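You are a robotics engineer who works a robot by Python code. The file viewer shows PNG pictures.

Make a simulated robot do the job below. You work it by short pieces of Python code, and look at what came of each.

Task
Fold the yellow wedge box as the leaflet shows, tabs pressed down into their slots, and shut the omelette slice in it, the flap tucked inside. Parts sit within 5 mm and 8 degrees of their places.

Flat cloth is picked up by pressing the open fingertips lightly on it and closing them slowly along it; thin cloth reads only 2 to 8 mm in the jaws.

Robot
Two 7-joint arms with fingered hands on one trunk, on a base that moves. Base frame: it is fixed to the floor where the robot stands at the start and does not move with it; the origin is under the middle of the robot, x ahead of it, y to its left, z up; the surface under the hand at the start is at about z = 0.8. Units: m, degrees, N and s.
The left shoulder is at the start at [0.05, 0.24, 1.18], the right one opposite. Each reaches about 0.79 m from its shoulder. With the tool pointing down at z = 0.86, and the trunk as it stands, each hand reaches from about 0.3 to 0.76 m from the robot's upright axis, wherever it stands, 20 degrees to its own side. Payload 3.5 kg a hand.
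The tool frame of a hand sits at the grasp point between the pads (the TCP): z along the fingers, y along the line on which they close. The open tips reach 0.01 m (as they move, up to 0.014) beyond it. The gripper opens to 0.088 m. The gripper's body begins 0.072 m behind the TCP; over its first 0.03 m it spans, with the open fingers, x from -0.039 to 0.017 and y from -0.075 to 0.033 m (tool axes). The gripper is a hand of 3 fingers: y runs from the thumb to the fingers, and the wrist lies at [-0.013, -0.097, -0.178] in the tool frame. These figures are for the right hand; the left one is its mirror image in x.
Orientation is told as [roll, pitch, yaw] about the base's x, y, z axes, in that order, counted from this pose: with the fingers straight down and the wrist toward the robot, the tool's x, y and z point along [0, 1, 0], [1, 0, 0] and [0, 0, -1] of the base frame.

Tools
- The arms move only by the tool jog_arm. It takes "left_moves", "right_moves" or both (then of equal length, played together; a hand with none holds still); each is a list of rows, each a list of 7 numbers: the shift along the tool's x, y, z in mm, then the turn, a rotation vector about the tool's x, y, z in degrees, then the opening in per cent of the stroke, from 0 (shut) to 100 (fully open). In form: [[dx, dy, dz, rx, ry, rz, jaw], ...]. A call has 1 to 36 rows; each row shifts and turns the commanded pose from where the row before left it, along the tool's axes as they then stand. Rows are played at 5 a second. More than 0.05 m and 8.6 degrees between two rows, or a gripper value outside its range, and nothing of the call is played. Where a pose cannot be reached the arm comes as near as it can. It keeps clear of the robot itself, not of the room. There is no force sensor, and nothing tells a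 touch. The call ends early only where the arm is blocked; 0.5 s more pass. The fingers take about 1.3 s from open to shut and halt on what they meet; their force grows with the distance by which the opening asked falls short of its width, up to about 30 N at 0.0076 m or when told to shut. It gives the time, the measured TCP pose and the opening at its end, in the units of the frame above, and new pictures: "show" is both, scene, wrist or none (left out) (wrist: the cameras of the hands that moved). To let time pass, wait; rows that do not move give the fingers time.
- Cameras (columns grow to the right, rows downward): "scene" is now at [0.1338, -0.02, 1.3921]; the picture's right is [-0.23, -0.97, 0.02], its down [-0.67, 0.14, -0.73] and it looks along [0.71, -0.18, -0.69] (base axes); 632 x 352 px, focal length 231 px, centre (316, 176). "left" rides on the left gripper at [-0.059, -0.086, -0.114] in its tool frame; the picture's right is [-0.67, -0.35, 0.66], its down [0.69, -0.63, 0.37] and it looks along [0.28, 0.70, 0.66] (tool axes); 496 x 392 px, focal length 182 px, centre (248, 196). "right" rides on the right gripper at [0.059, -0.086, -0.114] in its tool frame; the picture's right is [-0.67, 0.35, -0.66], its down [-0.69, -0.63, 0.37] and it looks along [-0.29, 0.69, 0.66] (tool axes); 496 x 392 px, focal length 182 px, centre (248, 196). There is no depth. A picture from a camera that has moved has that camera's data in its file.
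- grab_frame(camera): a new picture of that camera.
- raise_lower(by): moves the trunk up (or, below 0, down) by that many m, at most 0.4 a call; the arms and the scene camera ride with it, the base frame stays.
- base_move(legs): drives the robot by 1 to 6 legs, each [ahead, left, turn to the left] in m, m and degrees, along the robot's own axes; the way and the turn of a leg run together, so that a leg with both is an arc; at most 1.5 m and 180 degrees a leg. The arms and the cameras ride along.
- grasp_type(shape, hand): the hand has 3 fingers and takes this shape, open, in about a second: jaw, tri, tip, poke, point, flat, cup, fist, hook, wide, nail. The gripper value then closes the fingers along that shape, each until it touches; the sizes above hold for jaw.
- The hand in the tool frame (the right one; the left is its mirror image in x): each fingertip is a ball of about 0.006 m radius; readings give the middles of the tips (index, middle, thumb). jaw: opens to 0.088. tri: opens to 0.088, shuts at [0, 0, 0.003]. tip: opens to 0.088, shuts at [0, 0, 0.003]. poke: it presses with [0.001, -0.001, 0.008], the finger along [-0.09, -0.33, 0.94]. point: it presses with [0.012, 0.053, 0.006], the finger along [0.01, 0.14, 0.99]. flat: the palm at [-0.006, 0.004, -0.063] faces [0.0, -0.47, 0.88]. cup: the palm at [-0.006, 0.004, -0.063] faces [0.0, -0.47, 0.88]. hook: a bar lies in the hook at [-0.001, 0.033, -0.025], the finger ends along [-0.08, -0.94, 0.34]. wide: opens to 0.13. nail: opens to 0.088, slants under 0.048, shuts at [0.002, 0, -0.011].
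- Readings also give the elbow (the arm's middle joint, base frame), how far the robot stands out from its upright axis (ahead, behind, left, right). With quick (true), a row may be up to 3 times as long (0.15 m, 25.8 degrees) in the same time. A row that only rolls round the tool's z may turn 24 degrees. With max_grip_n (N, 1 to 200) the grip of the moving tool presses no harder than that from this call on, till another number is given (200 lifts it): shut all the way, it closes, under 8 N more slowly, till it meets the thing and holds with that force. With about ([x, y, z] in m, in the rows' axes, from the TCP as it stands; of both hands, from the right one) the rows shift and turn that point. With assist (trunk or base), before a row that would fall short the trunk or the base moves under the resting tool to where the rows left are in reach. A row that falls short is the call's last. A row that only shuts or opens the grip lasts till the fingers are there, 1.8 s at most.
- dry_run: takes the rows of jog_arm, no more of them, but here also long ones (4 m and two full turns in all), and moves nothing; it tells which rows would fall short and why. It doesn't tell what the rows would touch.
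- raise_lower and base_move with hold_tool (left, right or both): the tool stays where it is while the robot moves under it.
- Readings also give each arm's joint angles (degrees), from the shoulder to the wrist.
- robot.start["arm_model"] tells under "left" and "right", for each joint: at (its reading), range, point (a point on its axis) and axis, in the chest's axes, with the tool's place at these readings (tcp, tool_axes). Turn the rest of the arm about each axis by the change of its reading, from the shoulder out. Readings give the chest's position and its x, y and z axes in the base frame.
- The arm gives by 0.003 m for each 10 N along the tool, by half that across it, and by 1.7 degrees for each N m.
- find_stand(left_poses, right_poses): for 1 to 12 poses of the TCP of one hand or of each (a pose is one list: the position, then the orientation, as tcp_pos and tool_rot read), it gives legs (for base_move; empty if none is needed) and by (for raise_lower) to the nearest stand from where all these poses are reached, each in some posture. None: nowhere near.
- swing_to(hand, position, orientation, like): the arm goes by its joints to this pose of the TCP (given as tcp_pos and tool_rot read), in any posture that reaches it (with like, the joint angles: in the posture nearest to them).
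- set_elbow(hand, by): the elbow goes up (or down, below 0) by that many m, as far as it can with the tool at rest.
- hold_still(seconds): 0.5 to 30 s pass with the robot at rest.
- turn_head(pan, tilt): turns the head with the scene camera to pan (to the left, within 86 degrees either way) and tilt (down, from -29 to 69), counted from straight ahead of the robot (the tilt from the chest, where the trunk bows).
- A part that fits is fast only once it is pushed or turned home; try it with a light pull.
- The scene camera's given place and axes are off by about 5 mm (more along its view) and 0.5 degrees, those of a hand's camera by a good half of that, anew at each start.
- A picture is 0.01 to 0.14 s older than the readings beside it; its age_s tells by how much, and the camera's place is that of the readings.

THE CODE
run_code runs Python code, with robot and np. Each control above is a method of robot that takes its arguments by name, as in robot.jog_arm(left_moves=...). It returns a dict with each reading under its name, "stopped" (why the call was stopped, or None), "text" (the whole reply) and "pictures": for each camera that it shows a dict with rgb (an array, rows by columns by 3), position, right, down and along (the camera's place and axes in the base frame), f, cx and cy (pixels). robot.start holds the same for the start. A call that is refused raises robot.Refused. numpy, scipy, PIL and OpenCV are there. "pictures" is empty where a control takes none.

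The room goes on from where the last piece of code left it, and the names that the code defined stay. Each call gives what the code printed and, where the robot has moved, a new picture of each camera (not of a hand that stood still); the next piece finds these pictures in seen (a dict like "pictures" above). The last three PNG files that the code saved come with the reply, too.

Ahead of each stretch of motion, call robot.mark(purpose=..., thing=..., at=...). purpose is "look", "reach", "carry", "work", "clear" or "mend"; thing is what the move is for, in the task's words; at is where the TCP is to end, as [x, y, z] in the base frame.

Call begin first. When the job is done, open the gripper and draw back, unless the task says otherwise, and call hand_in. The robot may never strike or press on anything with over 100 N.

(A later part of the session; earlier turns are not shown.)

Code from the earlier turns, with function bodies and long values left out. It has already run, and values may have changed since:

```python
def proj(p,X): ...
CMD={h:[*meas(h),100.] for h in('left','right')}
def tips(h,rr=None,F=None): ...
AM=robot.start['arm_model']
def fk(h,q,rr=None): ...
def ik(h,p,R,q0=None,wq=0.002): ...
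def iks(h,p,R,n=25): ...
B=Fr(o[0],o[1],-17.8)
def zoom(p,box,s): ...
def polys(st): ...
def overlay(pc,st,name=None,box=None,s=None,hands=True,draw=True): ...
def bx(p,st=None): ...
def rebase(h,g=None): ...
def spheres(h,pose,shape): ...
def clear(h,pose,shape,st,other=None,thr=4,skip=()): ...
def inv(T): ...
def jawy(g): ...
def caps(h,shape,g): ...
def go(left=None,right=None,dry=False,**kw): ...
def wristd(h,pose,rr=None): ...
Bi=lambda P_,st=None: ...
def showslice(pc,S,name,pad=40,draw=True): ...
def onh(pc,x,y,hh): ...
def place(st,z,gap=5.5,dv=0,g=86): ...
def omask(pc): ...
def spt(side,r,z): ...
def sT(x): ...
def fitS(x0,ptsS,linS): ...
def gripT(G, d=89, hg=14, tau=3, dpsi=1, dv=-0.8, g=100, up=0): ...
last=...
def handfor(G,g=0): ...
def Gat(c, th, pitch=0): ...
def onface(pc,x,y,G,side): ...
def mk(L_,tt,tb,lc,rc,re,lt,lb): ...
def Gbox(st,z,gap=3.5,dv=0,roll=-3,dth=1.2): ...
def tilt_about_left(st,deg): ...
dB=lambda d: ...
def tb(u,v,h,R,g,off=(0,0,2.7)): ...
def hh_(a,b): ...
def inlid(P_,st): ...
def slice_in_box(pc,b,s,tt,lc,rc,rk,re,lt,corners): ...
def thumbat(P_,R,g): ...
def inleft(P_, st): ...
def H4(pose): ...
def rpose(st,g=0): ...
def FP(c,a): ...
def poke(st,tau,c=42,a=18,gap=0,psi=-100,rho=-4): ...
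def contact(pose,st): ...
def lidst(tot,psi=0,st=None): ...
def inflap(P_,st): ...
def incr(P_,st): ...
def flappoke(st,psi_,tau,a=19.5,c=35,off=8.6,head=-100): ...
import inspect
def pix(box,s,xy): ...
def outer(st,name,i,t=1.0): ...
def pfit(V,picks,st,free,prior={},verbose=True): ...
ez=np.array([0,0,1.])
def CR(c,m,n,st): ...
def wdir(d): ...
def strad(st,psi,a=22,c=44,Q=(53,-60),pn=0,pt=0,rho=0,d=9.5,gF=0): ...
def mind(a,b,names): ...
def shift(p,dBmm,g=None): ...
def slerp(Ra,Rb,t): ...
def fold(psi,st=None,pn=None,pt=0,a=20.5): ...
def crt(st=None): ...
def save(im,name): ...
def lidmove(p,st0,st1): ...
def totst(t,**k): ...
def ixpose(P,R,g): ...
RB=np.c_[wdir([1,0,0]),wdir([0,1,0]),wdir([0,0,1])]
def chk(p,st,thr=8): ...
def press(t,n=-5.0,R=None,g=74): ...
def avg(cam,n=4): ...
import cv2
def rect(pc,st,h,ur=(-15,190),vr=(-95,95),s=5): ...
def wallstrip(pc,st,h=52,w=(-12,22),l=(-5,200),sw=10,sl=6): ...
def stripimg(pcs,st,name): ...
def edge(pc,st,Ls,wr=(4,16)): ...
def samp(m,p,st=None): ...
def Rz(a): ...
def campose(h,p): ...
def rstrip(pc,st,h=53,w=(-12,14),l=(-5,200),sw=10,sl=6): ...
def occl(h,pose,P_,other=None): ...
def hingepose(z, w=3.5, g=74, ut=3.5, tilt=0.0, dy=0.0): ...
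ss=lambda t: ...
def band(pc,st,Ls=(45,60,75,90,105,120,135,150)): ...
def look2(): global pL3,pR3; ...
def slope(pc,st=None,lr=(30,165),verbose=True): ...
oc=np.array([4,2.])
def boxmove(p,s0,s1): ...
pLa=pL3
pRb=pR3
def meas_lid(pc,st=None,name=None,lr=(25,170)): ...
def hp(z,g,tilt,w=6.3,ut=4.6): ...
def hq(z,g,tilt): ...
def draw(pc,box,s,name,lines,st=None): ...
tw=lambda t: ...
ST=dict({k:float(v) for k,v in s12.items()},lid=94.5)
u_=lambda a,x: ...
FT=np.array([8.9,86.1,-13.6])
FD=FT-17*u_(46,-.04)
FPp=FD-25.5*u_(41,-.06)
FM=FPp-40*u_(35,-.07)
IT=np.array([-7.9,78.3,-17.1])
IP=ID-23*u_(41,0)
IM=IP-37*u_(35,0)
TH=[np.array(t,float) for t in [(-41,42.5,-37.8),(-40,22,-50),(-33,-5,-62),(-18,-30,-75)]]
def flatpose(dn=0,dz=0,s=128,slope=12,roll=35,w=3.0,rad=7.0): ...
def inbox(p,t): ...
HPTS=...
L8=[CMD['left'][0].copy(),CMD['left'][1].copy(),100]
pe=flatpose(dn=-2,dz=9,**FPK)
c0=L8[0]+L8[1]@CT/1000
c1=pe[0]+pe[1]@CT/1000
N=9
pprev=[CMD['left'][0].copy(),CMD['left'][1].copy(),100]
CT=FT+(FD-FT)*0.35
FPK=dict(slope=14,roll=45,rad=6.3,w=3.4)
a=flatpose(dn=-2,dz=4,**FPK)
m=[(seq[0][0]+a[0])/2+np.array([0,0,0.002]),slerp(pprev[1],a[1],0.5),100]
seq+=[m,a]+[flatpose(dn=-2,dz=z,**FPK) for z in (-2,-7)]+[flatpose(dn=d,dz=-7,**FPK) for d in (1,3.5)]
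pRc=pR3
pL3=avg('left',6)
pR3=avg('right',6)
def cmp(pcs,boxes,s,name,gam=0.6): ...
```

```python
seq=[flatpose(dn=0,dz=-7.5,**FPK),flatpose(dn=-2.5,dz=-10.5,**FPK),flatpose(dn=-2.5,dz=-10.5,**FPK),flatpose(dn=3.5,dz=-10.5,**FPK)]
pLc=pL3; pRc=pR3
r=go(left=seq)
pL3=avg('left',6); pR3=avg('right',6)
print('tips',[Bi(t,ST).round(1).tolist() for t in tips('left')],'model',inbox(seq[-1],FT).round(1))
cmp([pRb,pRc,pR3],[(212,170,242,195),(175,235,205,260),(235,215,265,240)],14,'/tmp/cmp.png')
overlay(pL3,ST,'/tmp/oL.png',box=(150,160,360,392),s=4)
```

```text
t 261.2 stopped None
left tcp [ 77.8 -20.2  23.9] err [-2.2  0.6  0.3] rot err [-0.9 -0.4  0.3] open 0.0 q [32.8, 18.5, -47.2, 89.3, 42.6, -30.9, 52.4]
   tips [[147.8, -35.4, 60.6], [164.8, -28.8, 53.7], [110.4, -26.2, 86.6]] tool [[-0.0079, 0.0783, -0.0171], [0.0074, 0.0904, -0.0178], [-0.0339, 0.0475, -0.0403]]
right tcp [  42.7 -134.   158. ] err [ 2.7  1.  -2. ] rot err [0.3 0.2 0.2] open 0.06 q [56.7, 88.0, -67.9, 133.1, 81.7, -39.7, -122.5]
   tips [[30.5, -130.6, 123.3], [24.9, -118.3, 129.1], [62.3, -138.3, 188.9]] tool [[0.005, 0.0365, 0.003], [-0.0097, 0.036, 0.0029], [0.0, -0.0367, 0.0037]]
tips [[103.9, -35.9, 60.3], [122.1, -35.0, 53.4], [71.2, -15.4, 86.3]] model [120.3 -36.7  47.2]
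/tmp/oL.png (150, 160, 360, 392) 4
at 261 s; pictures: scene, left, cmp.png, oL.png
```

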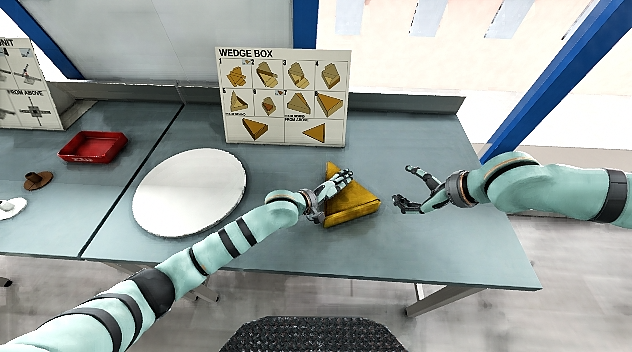

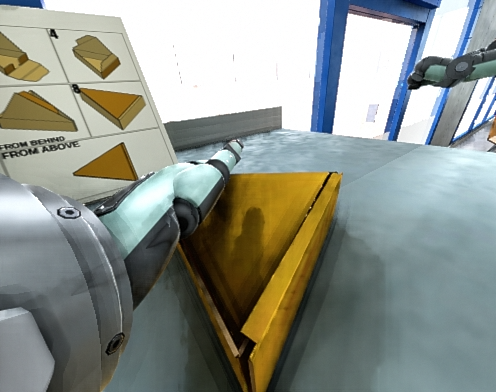

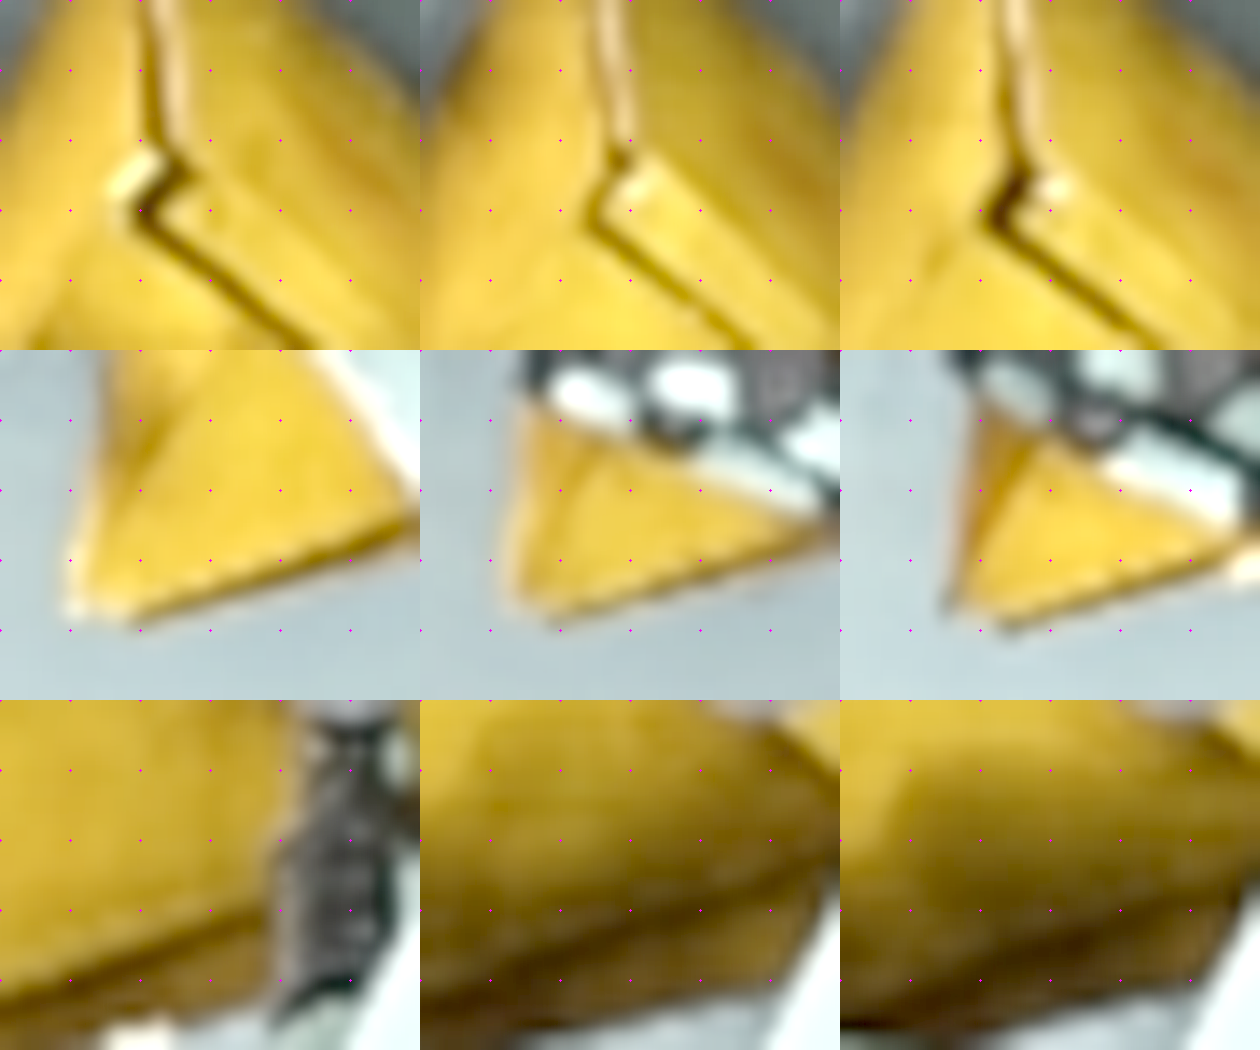

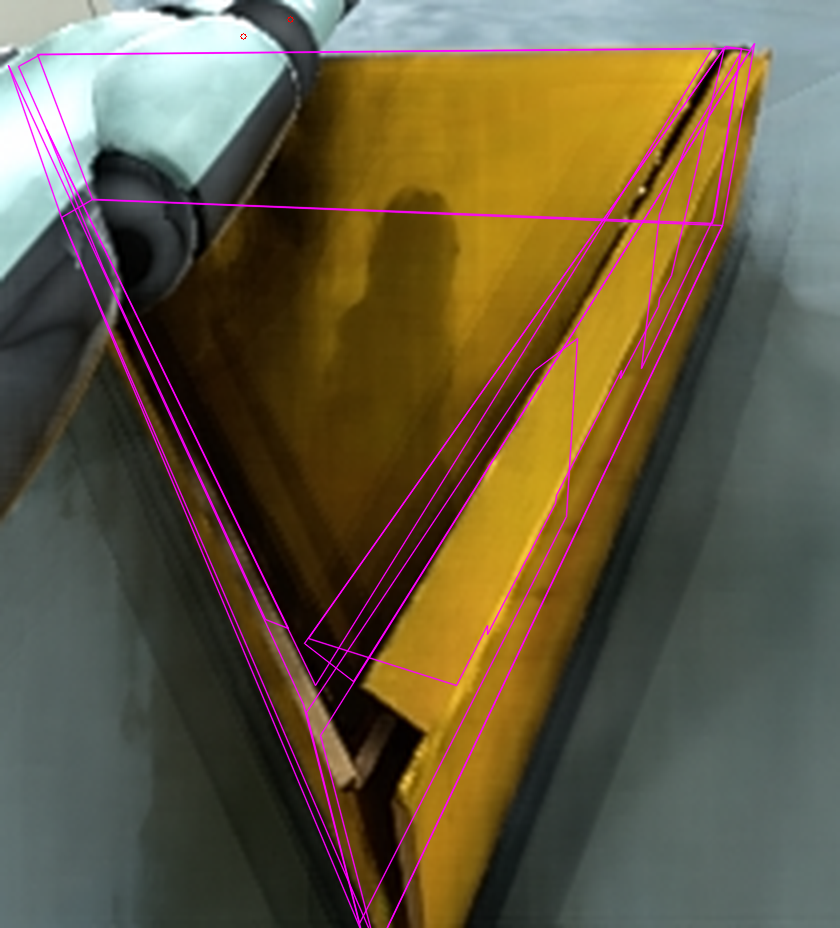

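```python
FPK=dict(slope=17,roll=45,rad=6.3,w=3.4)
hist=[(pL3,pR3)]
for d in (-3.5,4.5):
    r=go(left=[flatpose(dn=d,dz=-12,**FPK)]*1) if False else go(left=[flatpose(dn=(d+(3.5 if d<0 else -3.5))/2,dz=-12,**FPK),flatpose(dn=d,dz=-12,**FPK)])
    pL3=avg('left',6); pR3=avg('right',6); hist.append((pL3,pR3))
    print('tips',[Bi(t,ST).round(1).tolist() for t in tips('left')][1])
cmp([h[1] for h in hist],[(212,170,242,195),(175,235,205,260),(235,215,265,240)],14,'/tmp/cmp.png')
cmp([h[0] for h in hist],[(290,160,360,220),(200,300,270,385)],6,'/tmp/cmpL.png')
```

```text
t 262.0 stopped None
left tcp [ 73.9 -14.8  27.1] err [-0.8  0.   2.1] rot err [-1.  -0.8  0.1] open 0.0 q [32.8, 19.4, -46.6, 91.8, 43.6, -36.2, 55.1]
   tips [[145.0, -31.5, 61.2], [161.8, -24.7, 54.1], [108.3, -23.3, 88.6]] tool [[-0.0079, 0.0783, -0.0171], [0.0074, 0.0904, -0.0178], [-0.0339, 0.0475, -0.0403]]
right tcp [  42.6 -134.   158.1] err [ 2.6  1.  -1.9] rot err [0.3 0.2 0.1] open 0.06 q [56.7, 88.0, -67.9, 133.2, 81.6, -39.7, -122.4]
   tips [[30.4, -130.6, 123.4], [24.9, -118.3, 129.2], [62.2, -138.4, 189.0]] tool [[0.005, 0.0365, 0.003], [-0.0097, 0.036, 0.0029], [0.0, -0.0367, 0.0037]]
tips [120.5, -30.1, 53.8]
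t 262.9 stopped None
left tcp [ 77.5 -18.4  28.6] err [-2.5  2.4  3.6] rot err [-1.1 -1.1  0.6] open 0.0 q [33.3, 18.2, -46.3, 90.6, 42.7, -36.0, 55.2]
   tips [[146.8, -36.1, 64.3], [164.0, -28.1, 52.1], [111.6, -26.4, 90.2]] tool [[-0.0104, 0.0775, -0.0168], [0.0091, 0.0885, -0.0145], [-0.0339, 0.0475, -0.0403]]
right tcp [  42.5 -133.6  158.1] err [ 2.5  1.4 -1.9] rot err [0.3 0.2 0.2] open 0.06 q [56.7, 87.9, -67.9, 133.1, 81.7, -39.7, -122.5]
   tips [[30.3, -130.2, 123.4], [24.8, -117.9, 129.2], [62.1, -137.9, 189.0]] tool [[0.005, 0.0365, 0.003], [-0.0097, 0.036, 0.0029], [0.0, -0.0367, 0.0037]]
tips [121.5, -34.0, 51.8]
at 263 s; pictures: scene, left, cmp.png, cmpL.png
```

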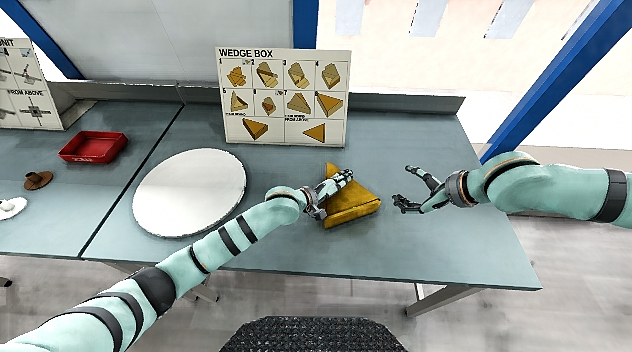

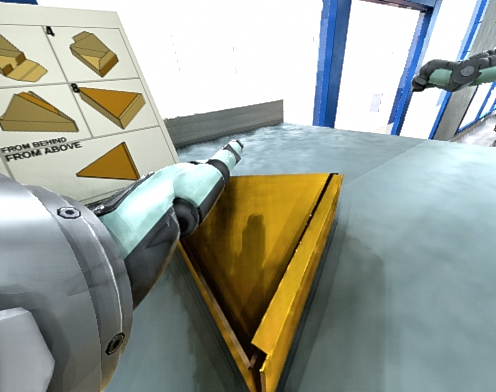

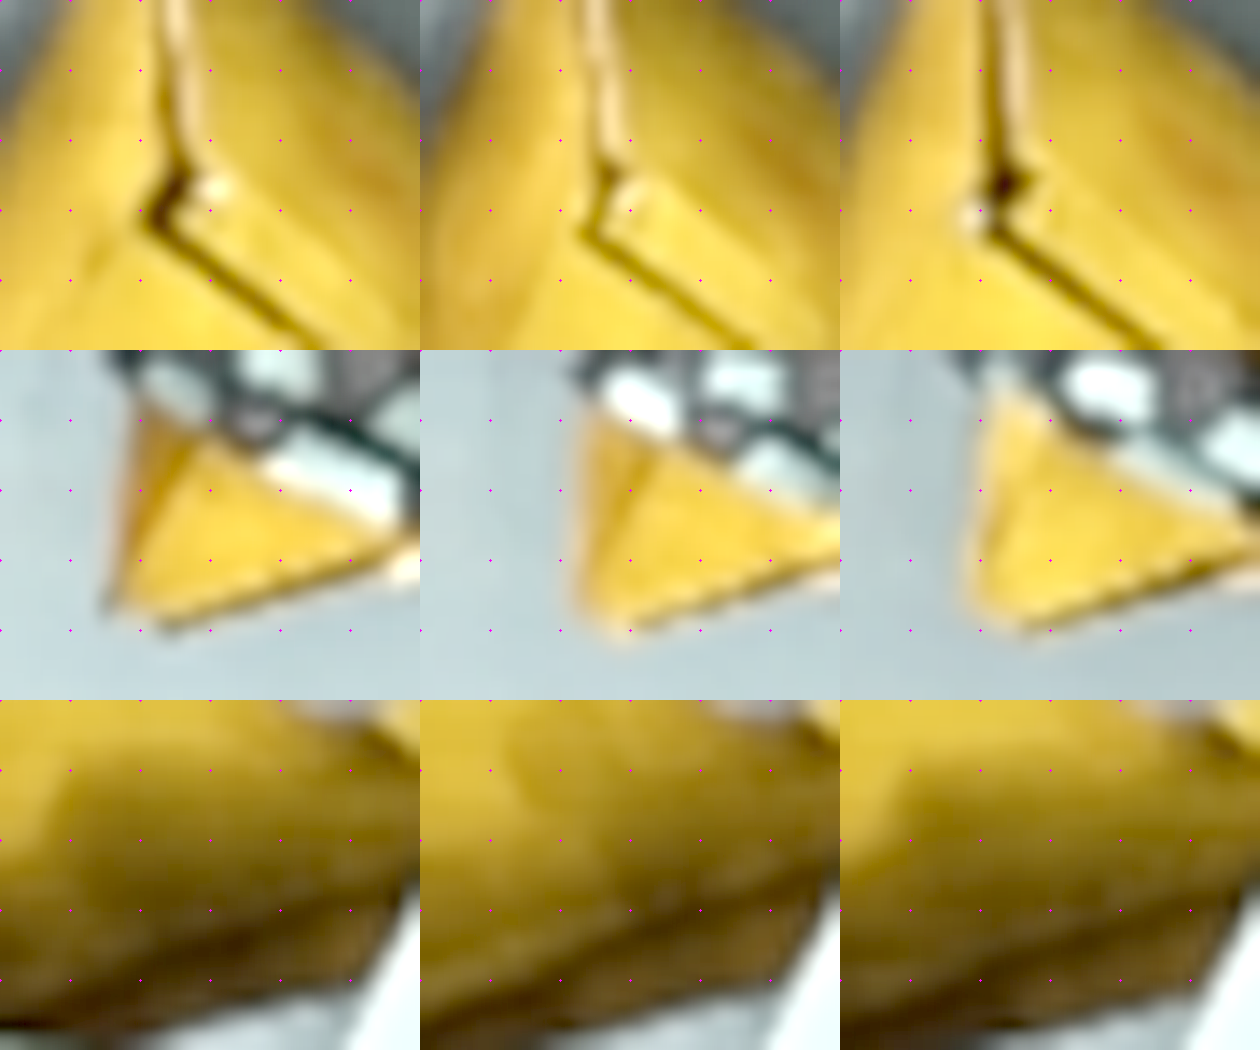

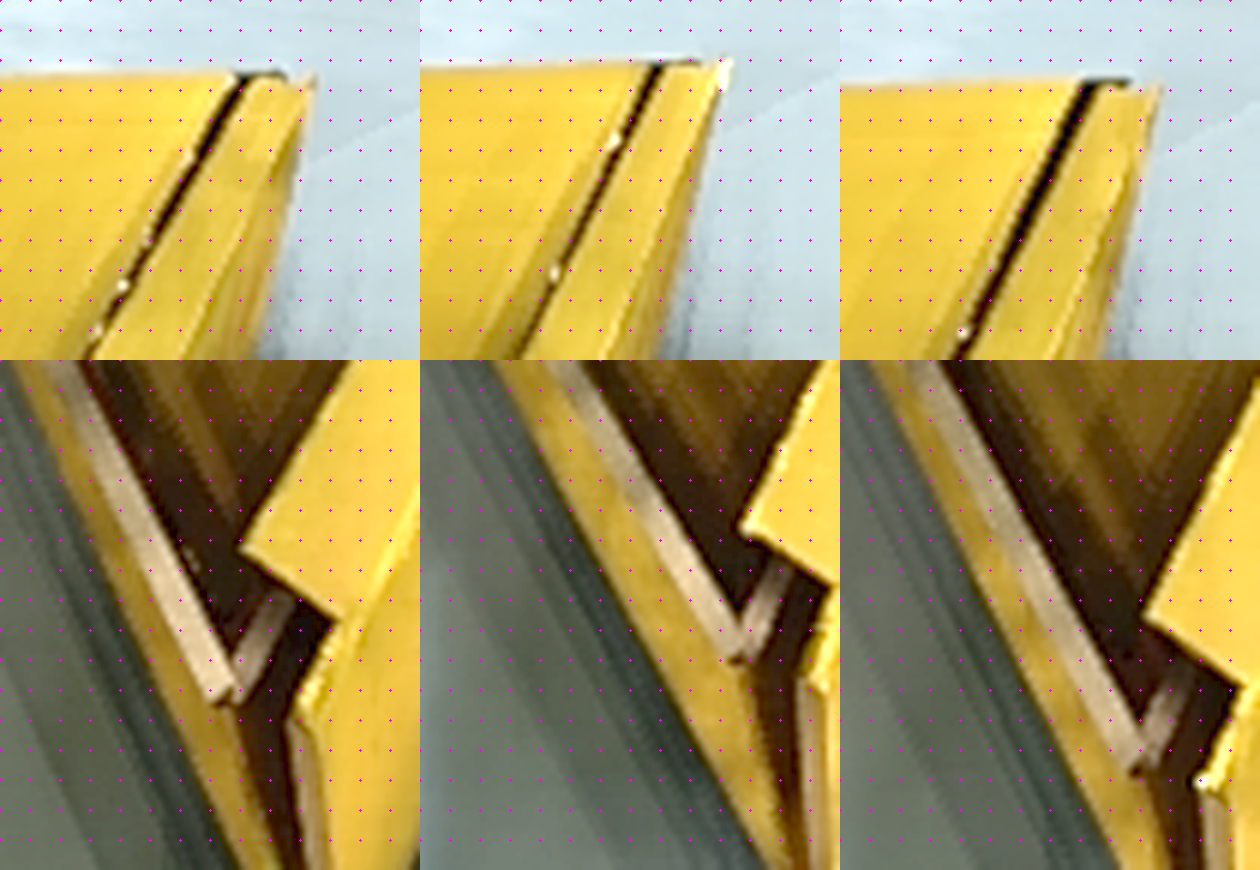

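```python
pS3=avg('scene',4)
save(zoom(pR3,(165,145,290,285),7),'/tmp/zR.png'); save(zoom(pS3,(300,150,400,240),10),'/tmp/zS.png')
z=np.asarray(zoom(pLa,(160,275,200,310),24)).astype(float); save(255*(z/255)**0.7,'/tmp/zA.png')
print(Bi(polys(ST)['lid'][3],ST),Bi(polys(ST)['lid'][4],ST),[Bi(p,ST).round(1) for p in polys(ST)['wl']],[Bi(p,ST).round(1) for p in polys(ST)['wr']])
```

```text
[174.46136203   3.09382237  50.84606106] [174.36366006  -4.29355782  51.65665849] [array([ 2.4, 80.3,  0. ]), array([ 2. , 79.4, 51.7]), array([175.7,   4.9,  51.7]), array([176.1,   5.8,   0. ])] [array([  2.4, -80.3,   0. ]), array([  1.6, -78.4,  51.7]), array([175.3,  -3.9,  51.7]), array([176.1,  -5.8,  -0. ])]
at 263 s; pictures: zR.png, zS.png, zA.png
```

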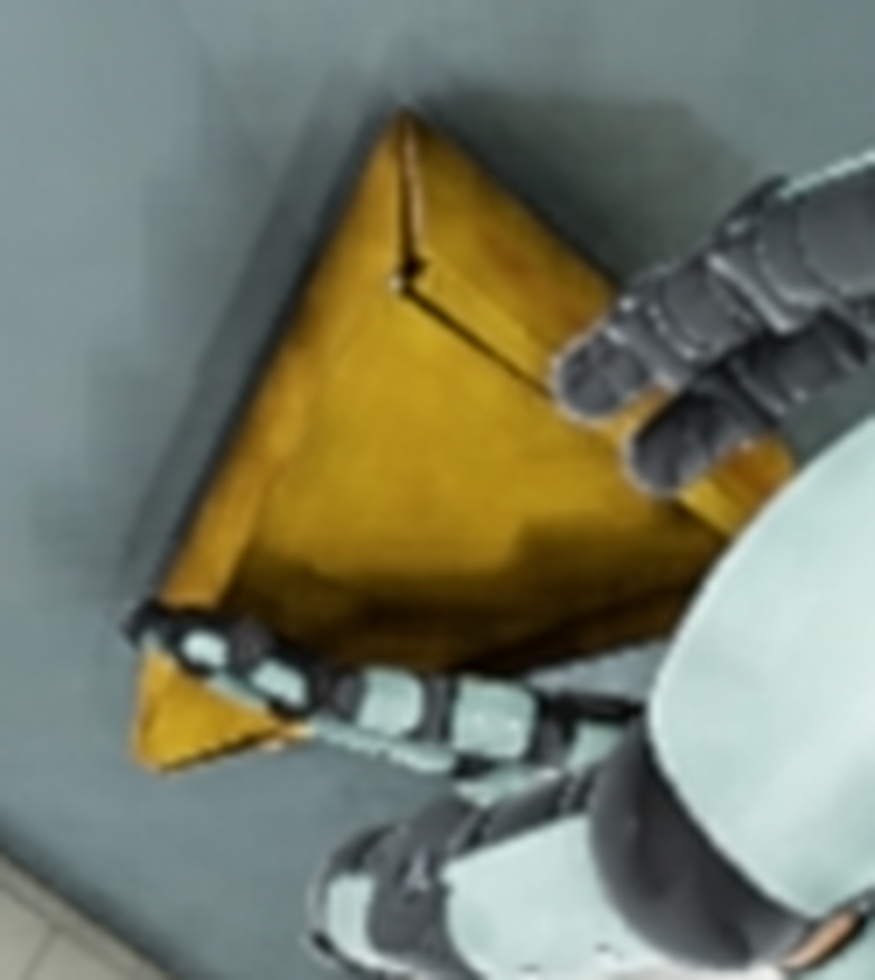

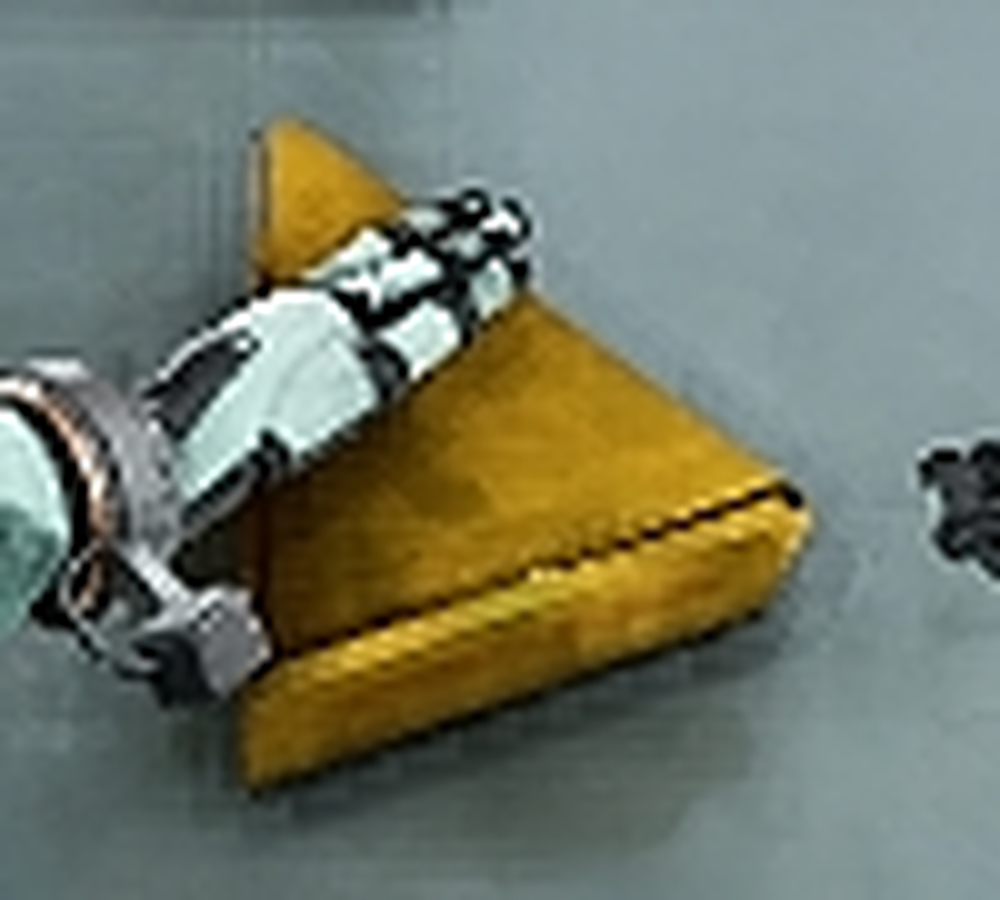

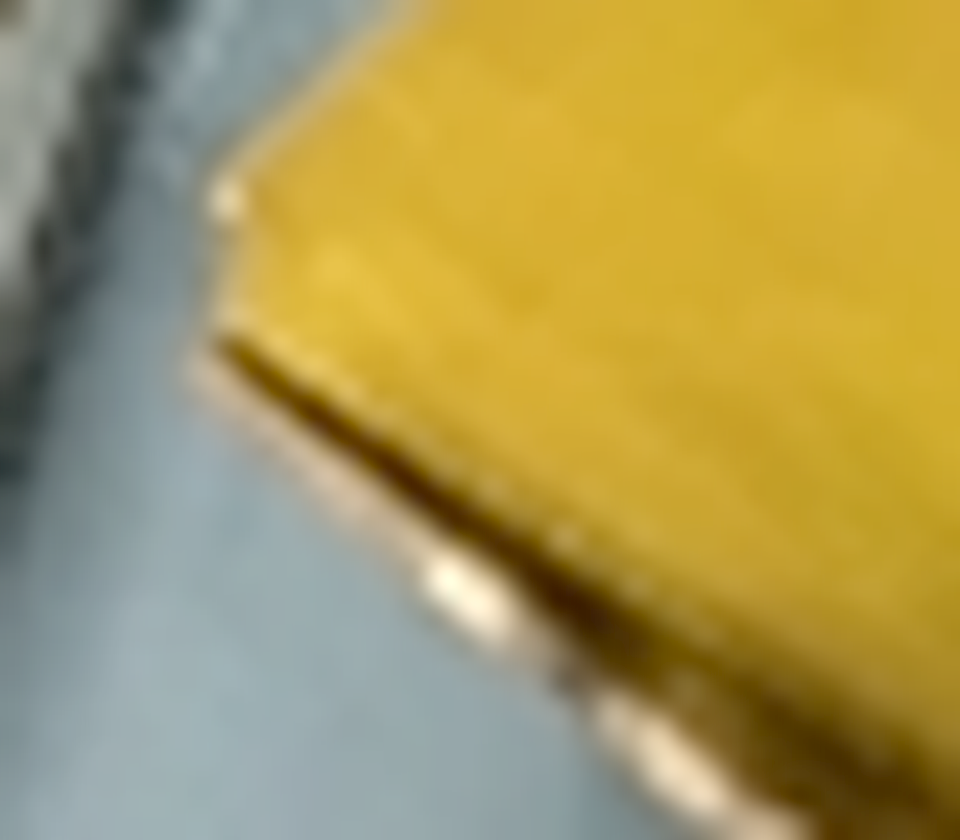

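```python
VV={'left':pL3,'right':pR3,'scene':pS3}
bR=(165,145); bS=(300,150); ocS=np.array([-2.0,0.])
picks=[('right','back',3,2,pix(bR,7,(404,108))),('right','back',2,2,pix(bR,7,(420,260))),('right','wr',2,2,pix(bR,7,(133,752))),('right','wl',2,1,pix(bR,7,(165,772))),
('scene','back',2,2,pix(bS,10,(812,518))-ocS),('scene','back',3,2,pix(bS,10,(762,612))-ocS),('scene','back',0,2,pix(bS,10,(248,788))-ocS),('scene','wr',2,2,pix(bS,10,(292,118))-ocS),('scene','wl',2,1,pix(bS,10,(256,134))-ocS),
('left','back',2,2,pix((290,160),6,(1163-840,85))-oc),('left','wl',1,1,pix((200,300),6,(1140-840,765-360))-oc)]
s12=pfit(VV,picks,dict(ST,wr=89.8,wl=90,lid=95),['x','y','th'])
SO=dict(ST); ST=dict({k:float(v) for k,v in s12.items()})
def boxR(Rb):
    o=bx(np.zeros(3),ST); E=np.array([bx(e,ST)-o for e in np.eye(3)]).T; return RB@E@Rb
def hookR(head,pitch):
    h=np.array([np.cos(np.radians(head)),np.sin(np.radians(head)),0]); p_=np.radians(pitch)
    y=h*np.cos(p_)-ez*np.sin(p_); z=-ez*np.cos(p_)-h*np.sin(p_); return boxR(np.c_[np.cross(y,z),y,z])
def at_box(P,R,t,g=100): return [B.w(bx(np.array(P,float),ST))-R@np.array(t,float)/1000,R,g]
HT=np.array([-9,20,-12.])
for head,pitch in [(-10,0),(-10,10),(0,10),(-10,20)]:
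    p=at_box((180,0,44),hookR(head,pitch),HT); print(head,pitch,round(float(wristd('right',p))),Bi(B.l(campose('right',p)['position']),ST).round())
    print(iks('right',p[0],p[1]) if False else '',end='')
p=at_box((205,-25,150),hookR(-10,5),HT)
sol=iks('right',p[0],p[1]); print(type(sol)); 
for s in list(sol)[:8]: print(s)
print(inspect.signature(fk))
```

```text
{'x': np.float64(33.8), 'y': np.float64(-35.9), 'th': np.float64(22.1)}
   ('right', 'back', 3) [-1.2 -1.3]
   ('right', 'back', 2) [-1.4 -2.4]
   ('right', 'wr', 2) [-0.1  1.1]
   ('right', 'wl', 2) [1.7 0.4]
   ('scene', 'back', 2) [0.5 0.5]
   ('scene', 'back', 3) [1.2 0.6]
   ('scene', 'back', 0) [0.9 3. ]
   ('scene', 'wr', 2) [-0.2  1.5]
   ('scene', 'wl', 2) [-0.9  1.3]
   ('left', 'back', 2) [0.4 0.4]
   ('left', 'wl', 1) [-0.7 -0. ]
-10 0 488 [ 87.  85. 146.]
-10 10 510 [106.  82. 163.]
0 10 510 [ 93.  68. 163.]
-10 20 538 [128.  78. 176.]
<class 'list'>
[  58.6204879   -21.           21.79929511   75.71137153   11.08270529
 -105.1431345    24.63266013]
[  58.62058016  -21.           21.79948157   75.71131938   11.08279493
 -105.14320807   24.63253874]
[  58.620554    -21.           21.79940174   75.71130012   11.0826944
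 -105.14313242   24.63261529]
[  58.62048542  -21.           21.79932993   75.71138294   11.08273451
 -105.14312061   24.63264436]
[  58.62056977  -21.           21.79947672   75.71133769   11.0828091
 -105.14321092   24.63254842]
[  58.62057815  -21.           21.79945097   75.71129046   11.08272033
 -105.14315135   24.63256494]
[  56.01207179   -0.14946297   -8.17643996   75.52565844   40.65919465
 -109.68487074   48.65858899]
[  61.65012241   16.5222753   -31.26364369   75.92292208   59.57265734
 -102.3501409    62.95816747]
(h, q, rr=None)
at 263 s; pictures: none, as the robot has not moved
```

```python
for px in [(345,147),(300,145),(225,141)]:
    P_=onh(pS3,px[0],px[1],0); print('leaflet foot',np.round(P_),Bi(np.array(P_,float),ST).round())
GJ=28
def slot(u,v=0,z=44,head=-10,pitch=33,g=GJ): return at_box((u,v,z),hookR(head,pitch),(-9,jawy(g),3),g)
Lp=[CMD['left'][0].copy(),CMD['left'][1].copy(),100]
def leftflat(p):
    out=[]
    def seg(a,b,r0,r1,n=5):
        for t in np.linspace(0,1,n): out.append((B.l(p[0]+p[1]@(np.array(a,float)*(1-t)+np.array(b,float)*t)/1000),r0*(1-t)+r1*t))
    seg((8,90,-17),FM,7,11,9); seg(IT,IM,7,11,9); seg((-34,47,-40),TH[2],9,14,6); seg(TH[2],TH[3],14,22); seg((12,16,-75),(12,-38,-97),14,16); seg((-8,16,-75),(-8,-38,-97),14,16)
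    seg((13,-55,-115),(13,-97,-178),40,45); seg((-59,-86,-114),(-65,-100,-127),22,22,2); seg((13,-97,-178),(13,-97,-178),55,55,1)
    return np.array([o[0] for o in out]),np.array([o[1] for o in out])
def rl(p):
    pa,ra,na=spheres('right',p,'jaw'); pb,rb=leftflat(Lp)
    d=np.linalg.norm(pa[:,None]-pb[None],axis=2)-np.array(ra)[:,None]-rb[None]; j=np.unravel_index(d.argmin(),d.shape); return round(float(d.min())),str(na[j[0]])
for u,z in [(190,44),(178,44),(176,55)]:
    p=slot(u,z=z); print(u,z,round(float(wristd('right',p))),rl(p),clear('right',p,'jaw',ST,thr=8))
    pa,ra,na=spheres('right',p,'jaw'); Pb=np.array([Bi(x,ST) for x in pa])
    for n in ['md_tip','ix_tip','md_mid','th_tip']:
        idx=[i for i,x in enumerate(na) if x==n]; print('   ',n,Pb[idx[0]].round(),Pb[idx[-1]].round())
    print('   max u',(Pb[:,0]+ra).max().round(),na[(Pb[:,0]+ra).argmax()])
hovR=slot(200,v=-25,z=125)
q0=np.array(last['right_joint angles'] if 'right_joint angles' in last else [56.7,87.9,-67.9,133.1,81.7,-39.7,-122.5],float)
qt=ik('right',hovR[0],hovR[1],q0=np.array([60,25,-35,70,60,-105,60.])); print(qt)
```

```text
leaflet foot [320. -35.   0.] [ 266. -107.   -0.]
leaflet foot [331. 124.   0.] [335.  37.  -0.]
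leaflet foot [352. 397.   0.] [457. 281.  -0.]
190 44 596 (41, 'th_tip') {'md_tip:wl': 7.6, 'md_tip:wr': 7.6, 'th_tip:wl': 5.9}
    md_tip [190.   0.  44.] [202.  -2.  55.]
    ix_tip [192.  14.  45.] [205.  12.  56.]
    md_mid [202.  -2.  55.] [222.  -7.  67.]
    th_tip [161.  14.  65.] [167.  13.  84.]
   max u 242.0 palm
178 44 584 (29, 'th_tip') {'ix_tip:wl': 1.9, 'md_mid:lid': 7.1, 'md_mid:wr': 6.7, 'md_tip:lid': 0.2, 'md_tip:wl': -1.1, 'md_tip:wr': -0.9, 'th_tip:wl': 6.1}
    md_tip [178.   0.  44.] [190.  -2.  55.]
    ix_tip [180.  14.  45.] [193.  12.  56.]
    md_mid [190.  -2.  55.] [210.  -7.  67.]
    th_tip [149.  14.  65.] [155.  13.  84.]
   max u 230.0 palm
176 55 580 (30, 'th_tip') {'ix_tip:lid': 6.6, 'ix_tip:wl': 2.0, 'md_tip:lid': -3.0, 'md_tip:wl': -0.3, 'md_tip:wr': -0.0}
    md_tip [176.   0.  55.] [188.  -2.  66.]
    ix_tip [178.  14.  56.] [191.  12.  67.]
    md_mid [188.  -2.  66.] [208.  -7.  78.]
    th_tip [147.  14.  76.] [153.  13.  95.]
   max u 228.0 palm
(array([ 93.94144463,   5.5434899 , -73.65851293,  11.23545233,
       117.33448653, -96.48149451,  40.80930197]), np.float64(0.8457165680349924))
at 263 s; pictures: none, as the robot has not moved
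```

```python
print(ST)
for c in ['scene','left','right']:
    pc=avg(c,3)
    from PIL import Image
    Image.fromarray(np.clip(pc['rgb'],0,255).astype(np.uint8)).resize((pc['rgb'].shape[1]*2,pc['rgb'].shape[0]*2),Image.LANCZOS).save(f'/tmp/now_{c}.png')
```

```text
{'x': 33.81273187830498, 'y': -35.931524982572206, 'th': 22.125699019808618, 'z': 0.3, 'rx': 0.0, 'ry': 0.0, 'wl': 90.0, 'el': 113.0, 'wr': 89.8, 'er': 113.0, 'lid': 95.0, 'flap': 86.0, 'back': 89.13497684553877, 'strip': 90.0, 'inner': 90.0}
at 263 s; pictures: now_scene.png, now_left.png, now_right.png
```

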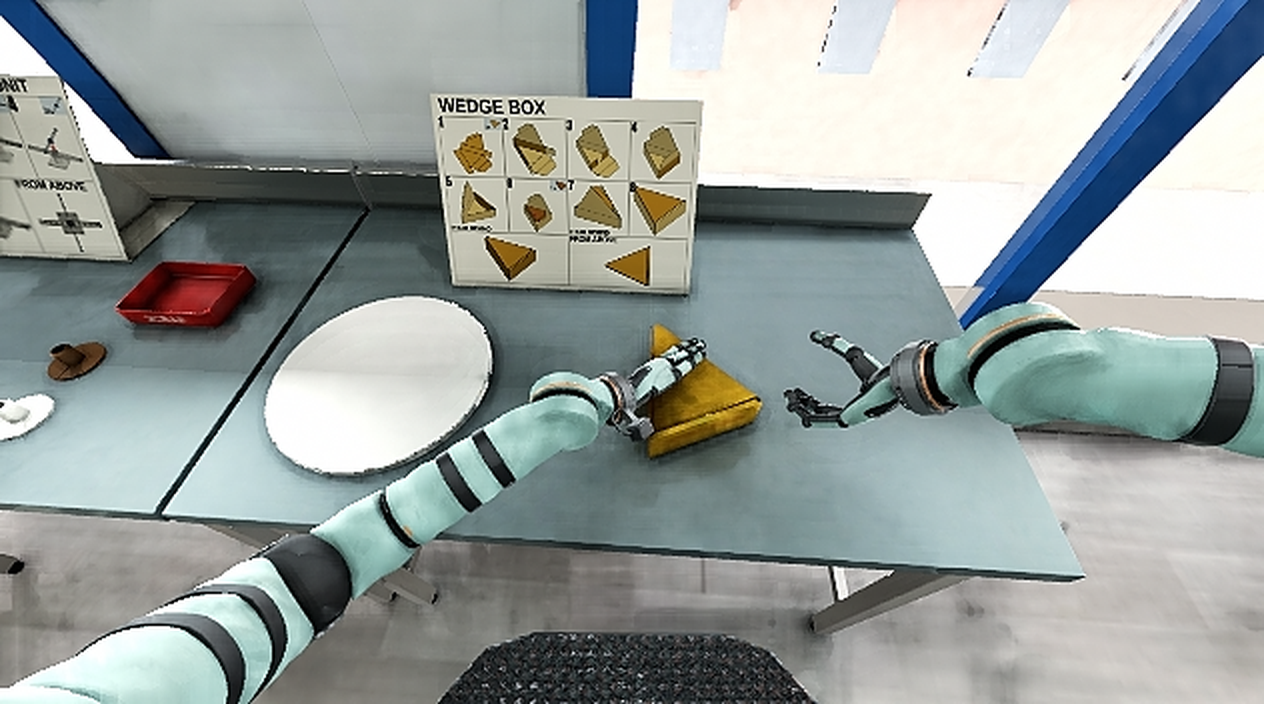

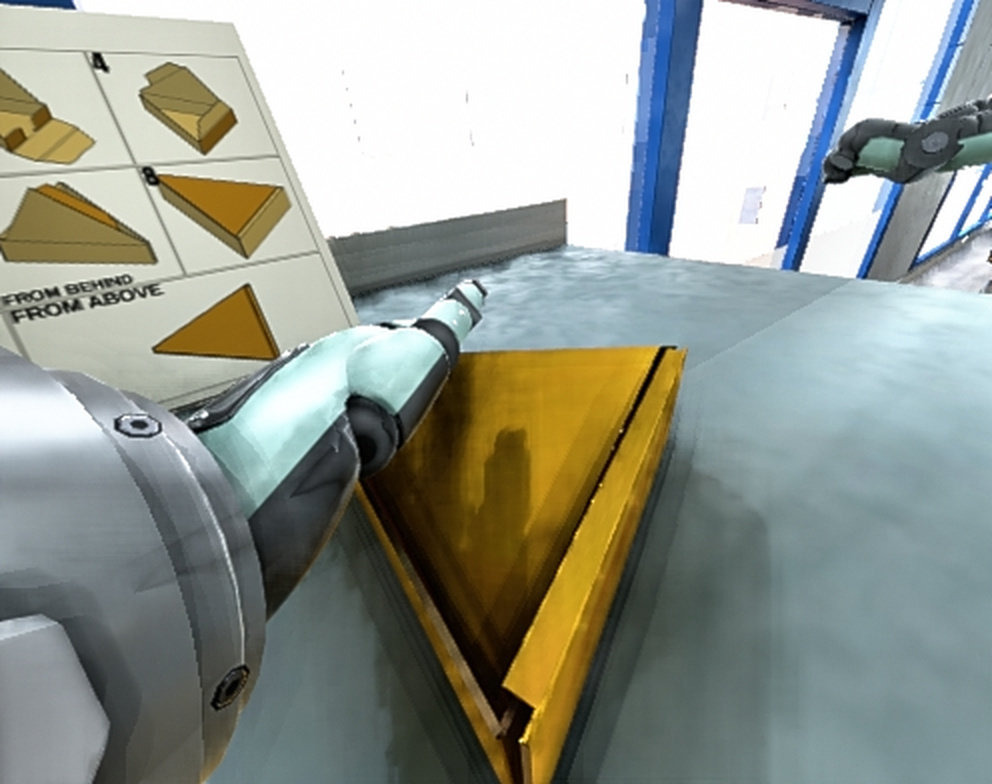

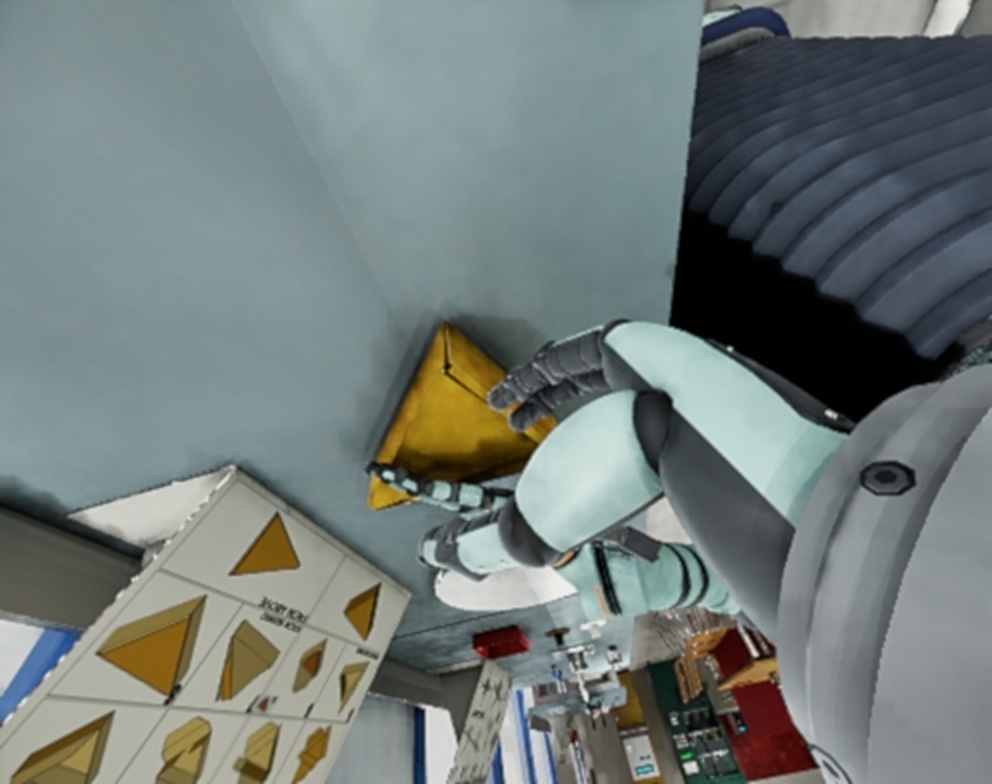

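```python
np.set_printoptions(precision=1,suppress=True)
P_=polys({**ST,'x':0,'y':0,'th':0})
for k in P_: print(k,P_[k].round(1).tolist())
print(GJ)
print(last['right_joint angles'],last['left_joint angles'])
```

```text
floor [[0.0, 80.3, 0.3], [0.0, -80.3, 0.3], [176.0, -5.8, 0.3], [176.0, 5.8, 0.3]]
wl [[2.4, 80.3, 0.3], [2.4, 80.3, 52.0], [176.1, 5.8, 52.0], [176.1, 5.8, 0.3]]
el [[2.4, 80.3, 2.8], [2.2, 20.3, 2.8], [2.2, 20.3, 43.8], [2.2, 35.3, 50.6], [2.4, 80.3, 50.6]]
wr [[2.4, -80.3, 0.3], [2.5, -80.5, 52.0], [176.2, -6.0, 52.0], [176.1, -5.8, 0.3]]
er [[2.4, -80.3, 2.8], [2.2, -20.3, 3.0], [2.3, -20.4, 44.0], [2.3, -35.5, 50.7], [2.5, -80.5, 50.6]]
lid [[8.4, -77.9, 52.0], [9.6, 71.5, 40.5], [137.0, 17.7, 48.9], [175.4, 1.0, 51.4], [175.3, -6.4, 52.0]]
flap [[137.0, 17.7, 48.9], [117.7, 26.2, 20.0], [31.6, 62.6, 14.4], [15.6, 69.0, 40.9]]
back [[0.0, 80.5, 0.3], [-0.8, 80.5, 52.6], [-0.8, -80.5, 52.6], [0.0, -80.5, 0.3]]
strip [[-0.8, 76.0, 52.6], [4.7, 76.0, 52.7], [4.7, -76.0, 52.7], [-0.8, -76.0, 52.6]]
inner [[4.7, 75.5, 52.7], [5.5, 52.6, 1.2], [5.5, 43.0, 1.2], [5.5, 43.0, -1.2], [5.5, 17.0, -1.2], [5.5, 17.0, 1.2], [5.5, -17.0, 1.2], [5.5, -17.0, -1.2], [5.5, -43.0, -1.2], [5.5, -43.0, 1.2], [5.5, -52.6, 1.2], [4.7, -75.5, 52.7]]
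28
[56.7, 87.9, -67.9, 133.1, 81.7, -39.7, -122.5] [33.3, 18.2, -46.3, 90.6, 42.7, -36.0, 55.2]
at 263 s; pictures: none, as the robot has not moved
```

```python
tgt=B.w(bx(np.array([200,0,56.]),ST))
robot.mark(purpose='mend',thing='lid of the yellow wedge box',at=[float(x) for x in tgt])
rr=robot.grasp_type(shape='hook',hand='right'); last=rr
print(rr['text'])
print(np.array(rr['right_fingertips'])*1000)
rebase('right',100)
```

```text
time: 264.5
left_tcp_pos: [0.5493, -0.4222, 0.8273]
left_tool_rot: [-42.7, -12.3, -35.2]
left_opening: 0.0
left_shape: flat
left_fingertips: [[-0.0104, 0.0775, -0.0168], [0.0091, 0.0884, -0.0159], [-0.0339, 0.0475, -0.0403]]
left_joint angles: [33.3, 18.2, -46.4, 90.5, 42.9, -36.1, 55.2]
left_elbow: [0.4181, 0.0207, 0.9256]
right_tcp_pos: [0.4798, -0.5217, 0.9582]
right_tool_rot: [-48.6, 61.1, 141.9]
right_opening: 0.0402
right_shape: hook
right_fingertips: [[0.0065, 0.0278, -0.013], [-0.0091, 0.0319, -0.0075], [0.0415, 0.0423, -0.0362]]
right_joint angles: [56.7, 87.9, -67.9, 133.1, 81.7, -39.7, -122.5]
right_elbow: [0.1314, -0.7414, 1.1992]
trunk travel left (down, up): [-0.258, 0.197]
robot x, y, heading: [0.1279, -0.194, -18.0]
stands out: [0.566, 0.247, 0.368, 0.589]
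chest position: [0.1307, -0.1982, 1.1812]
chest axes: [[0.9465, -0.3053, -0.1051], [0.307, 0.9517, 0.0005], [0.0998, -0.0328, 0.9945]]
head pan, tilt: [0.0, 45.9]
[[  6.5  27.8 -13. ]
 [ -9.1  31.9  -7.5]
 [ 41.5  42.3 -36.2]]
at 264 s; pictures: scene, right
```

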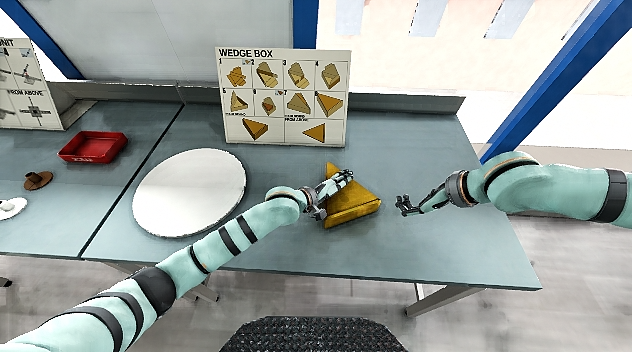

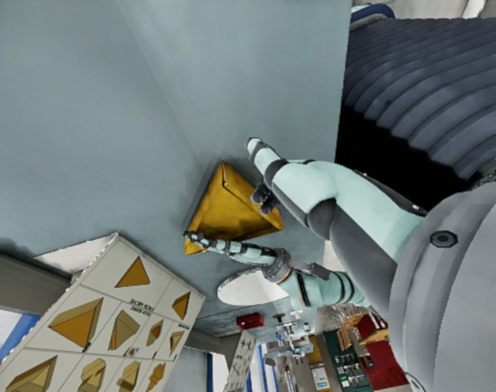

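```python
HI=np.array([6.5,27.8,-13.]); HM=np.array([-9.1,31.9,-7.5]); HT=np.array([41.5,42.3,-36.2]); fe=np.array([-0.08,-0.94,0.34])
_caps_old=caps if '_caps_old' not in globals() else _caps_old
def caps(h,shape,g):
    if shape!='hook': return _caps_old(h,shape,g)
    C_=[]
    for nm,t,m in(('ix',HI,(11,16,-69)),('md',HM,(-14,18,-71))):
        dip=t-17*fe; pip=np.array([(t[0]+m[0])/2,53,-42.])
        C_+=[(t,dip,6.2,nm+'_tip'),(dip,pip,7.5,nm+'_mid'),(pip,np.array(m,float),8.5,nm+'_prox')]
    C_+=[(HT,HT+[-5,-20,-5],7,'th_tip'),(HT+[-5,-20,-5],(25,-10,-55),10,'th_prox'),((25,-10,-55),(5,-33,-70),15,'th_base')]
    C_+=[c for c in _caps_old(h,'jaw',50) if c[3] in('palm','flange','wrist','cam','bracket')]
    return [(np.array(a,float),np.array(b,float),r_,n) for a,b,r_,n in C_]
def hk(u,v=0,z=42,head=0,pitch=10,t=HI): return at_box((u,v,z),hookR(head,pitch),t,100)
Lp=CMD['left']
def rlh(p):
    pa,ra,na=spheres('right',p,'hook'); pb,rb=leftflat(Lp)
    d=np.linalg.norm(pa[:,None]-pb[None],axis=2)-np.array(ra)[:,None]-rb[None]; j=np.unravel_index(d.argmin(),d.shape); return round(float(d.min())),str(na[j[0]])
for head in(0,-15,15):
  for pitch in(0,10,20):
    p=hk(179,0,44,head,pitch); q,e=ik('right',p[0],p[1],[60,15,-31,75,60,-102,63])
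    pts=[(176,0,50),(176,0,30),(90,42,52),(10,75,50),(10,0,50)]
    print(head,pitch,'wd',round(wristd('right',p)),round(wristd('right',hk(196,0,100,head,pitch))),q.round(),round(e,1),rlh(p),clear('right',p,'hook',ST,thr=6),'cam',Bi(B.l(campose('right',p)['position'])).round(),proj(campose('right',p),B.w(bx(np.array(pts,float),ST))).round().tolist())
print(AM['right']['range'])
print('left tips',Bi(tips('left')))
```

```text
0 0 wd 480 479 [ 47.  20. -38.  82.  48. -79.  48.] 0.0 (16, 'th_base') {'ix_tip:lid': 1.1, 'ix_tip:wl': -0.5, 'ix_tip:wr': -0.4, 'md_tip:wr': 4.9} cam [ 65.  52. 145.] [[261.0, 198.0], [246.0, 206.0], [146.0, 254.0], [-729.0, 743.0], [34.0, 681.0]]
0 10 wd 502 504 [ 52.  17. -36.  74.  58. -91.  48.] 0.0 (28, 'th_base') {'ix_tip:lid': 1.1, 'ix_tip:wl': -0.5, 'ix_tip:wr': -0.4, 'md_tip:wr': 4.3} cam [ 84.  52. 163.] [[260.0, 199.0], [247.0, 204.0], [137.0, 259.0], [-299.0, 500.0], [50.0, 546.0]]
0 20 wd 530 535 [  58.   13.  -33.   63.   65. -100.   48.] 0.0 (40, 'th_base') {'ix_tip:lid': 1.1, 'ix_tip:wl': -0.5, 'ix_tip:wr': -0.4, 'md_tip:wr': 3.8} cam [107.  52. 178.] [[259.0, 200.0], [248.0, 202.0], [134.0, 259.0], [-141.0, 404.0], [69.0, 462.0]]
-15 0 wd 478 477 [ 47.  17. -39.  82.  40. -88.  69.] 0.0 (9, 'cam') {'ix_tip:lid': 1.1, 'ix_tip:wl': -0.5, 'ix_tip:wr': -0.4, 'md_tip:wr': 3.4} cam [ 83.  80. 145.] [[262.0, 198.0], [246.0, 206.0], [178.0, 301.0], [-336.0, 978.0], [198.0, 624.0]]
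-15 10 wd 499 502 [ 52.  14. -36.  75.  52. -97.  67.] 0.0 (29, 'th_base') {'ix_tip:lid': 1.1, 'ix_tip:wl': -0.5, 'ix_tip:wr': -0.4, 'md_tip:wr': 2.8} cam [101.  75. 163.] [[261.0, 199.0], [247.0, 205.0], [165.0, 300.0], [-127.0, 630.0], [167.0, 536.0]]
-15 20 wd 527 531 [  57.   11.  -33.   65.   61. -105.   66.] 0.0 (42, 'th_base') {'ix_tip:lid': 1.1, 'ix_tip:wl': -0.5, 'ix_tip:wr': -0.4, 'md_tip:wr': 2.1} cam [123.  69. 178.] [[260.0, 200.0], [248.0, 203.0], [158.0, 295.0], [-37.0, 490.0], [156.0, 469.0]]
15 0 wd 492 491 [ 48.  21. -35.  78.  59. -74.  24.] 0.0 (15, 'th_base') {'ix_tip:lid': 1.1, 'ix_tip:wl': -0.5, 'ix_tip:wr': -0.4} cam [ 55.  21. 145.] [[261.0, 197.0], [245.0, 205.0], [129.0, 201.0], [-649.0, 274.0], [-185.0, 619.0]]
15 10 wd 512 515 [ 53.  18. -34.  71.  65. -87.  27.] 0.0 (26, 'th_base') {'ix_tip:lid': 1.1, 'ix_tip:wl': -0.5, 'ix_tip:wr': -0.4, 'md_tip:wr': 5.9} cam [ 74.  26. 163.] [[260.0, 198.0], [246.0, 203.0], [123.0, 210.0], [-340.0, 279.0], [-82.0, 489.0]]
15 20 wd 538 543 [ 59.  13. -32.  60.  69. -98.  29.] 0.0 (36, 'th_base') {'ix_tip:lid': 1.1, 'ix_tip:wl': -0.5, 'ix_tip:wr': -0.4, 'md_tip:wr': 5.3} cam [ 95.  32. 178.] [[259.0, 199.0], [247.0, 202.0], [121.0, 215.0], [-190.0, 269.0], [-20.0, 414.0]]
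[[-66.0, 170.0], [-23.0, 147.0], [-147.0, 147.0], [2.0, 144.0], [-164.0, 164.0], [-164.0, 164.0], [-172.0, 172.0]]
left tips [[105.7 -42.7  62.5]
 [124.9 -40.8  51.2]
 [ 76.8 -20.6  88.5]]
at 264 s; pictures: none, as the robot has not moved
```

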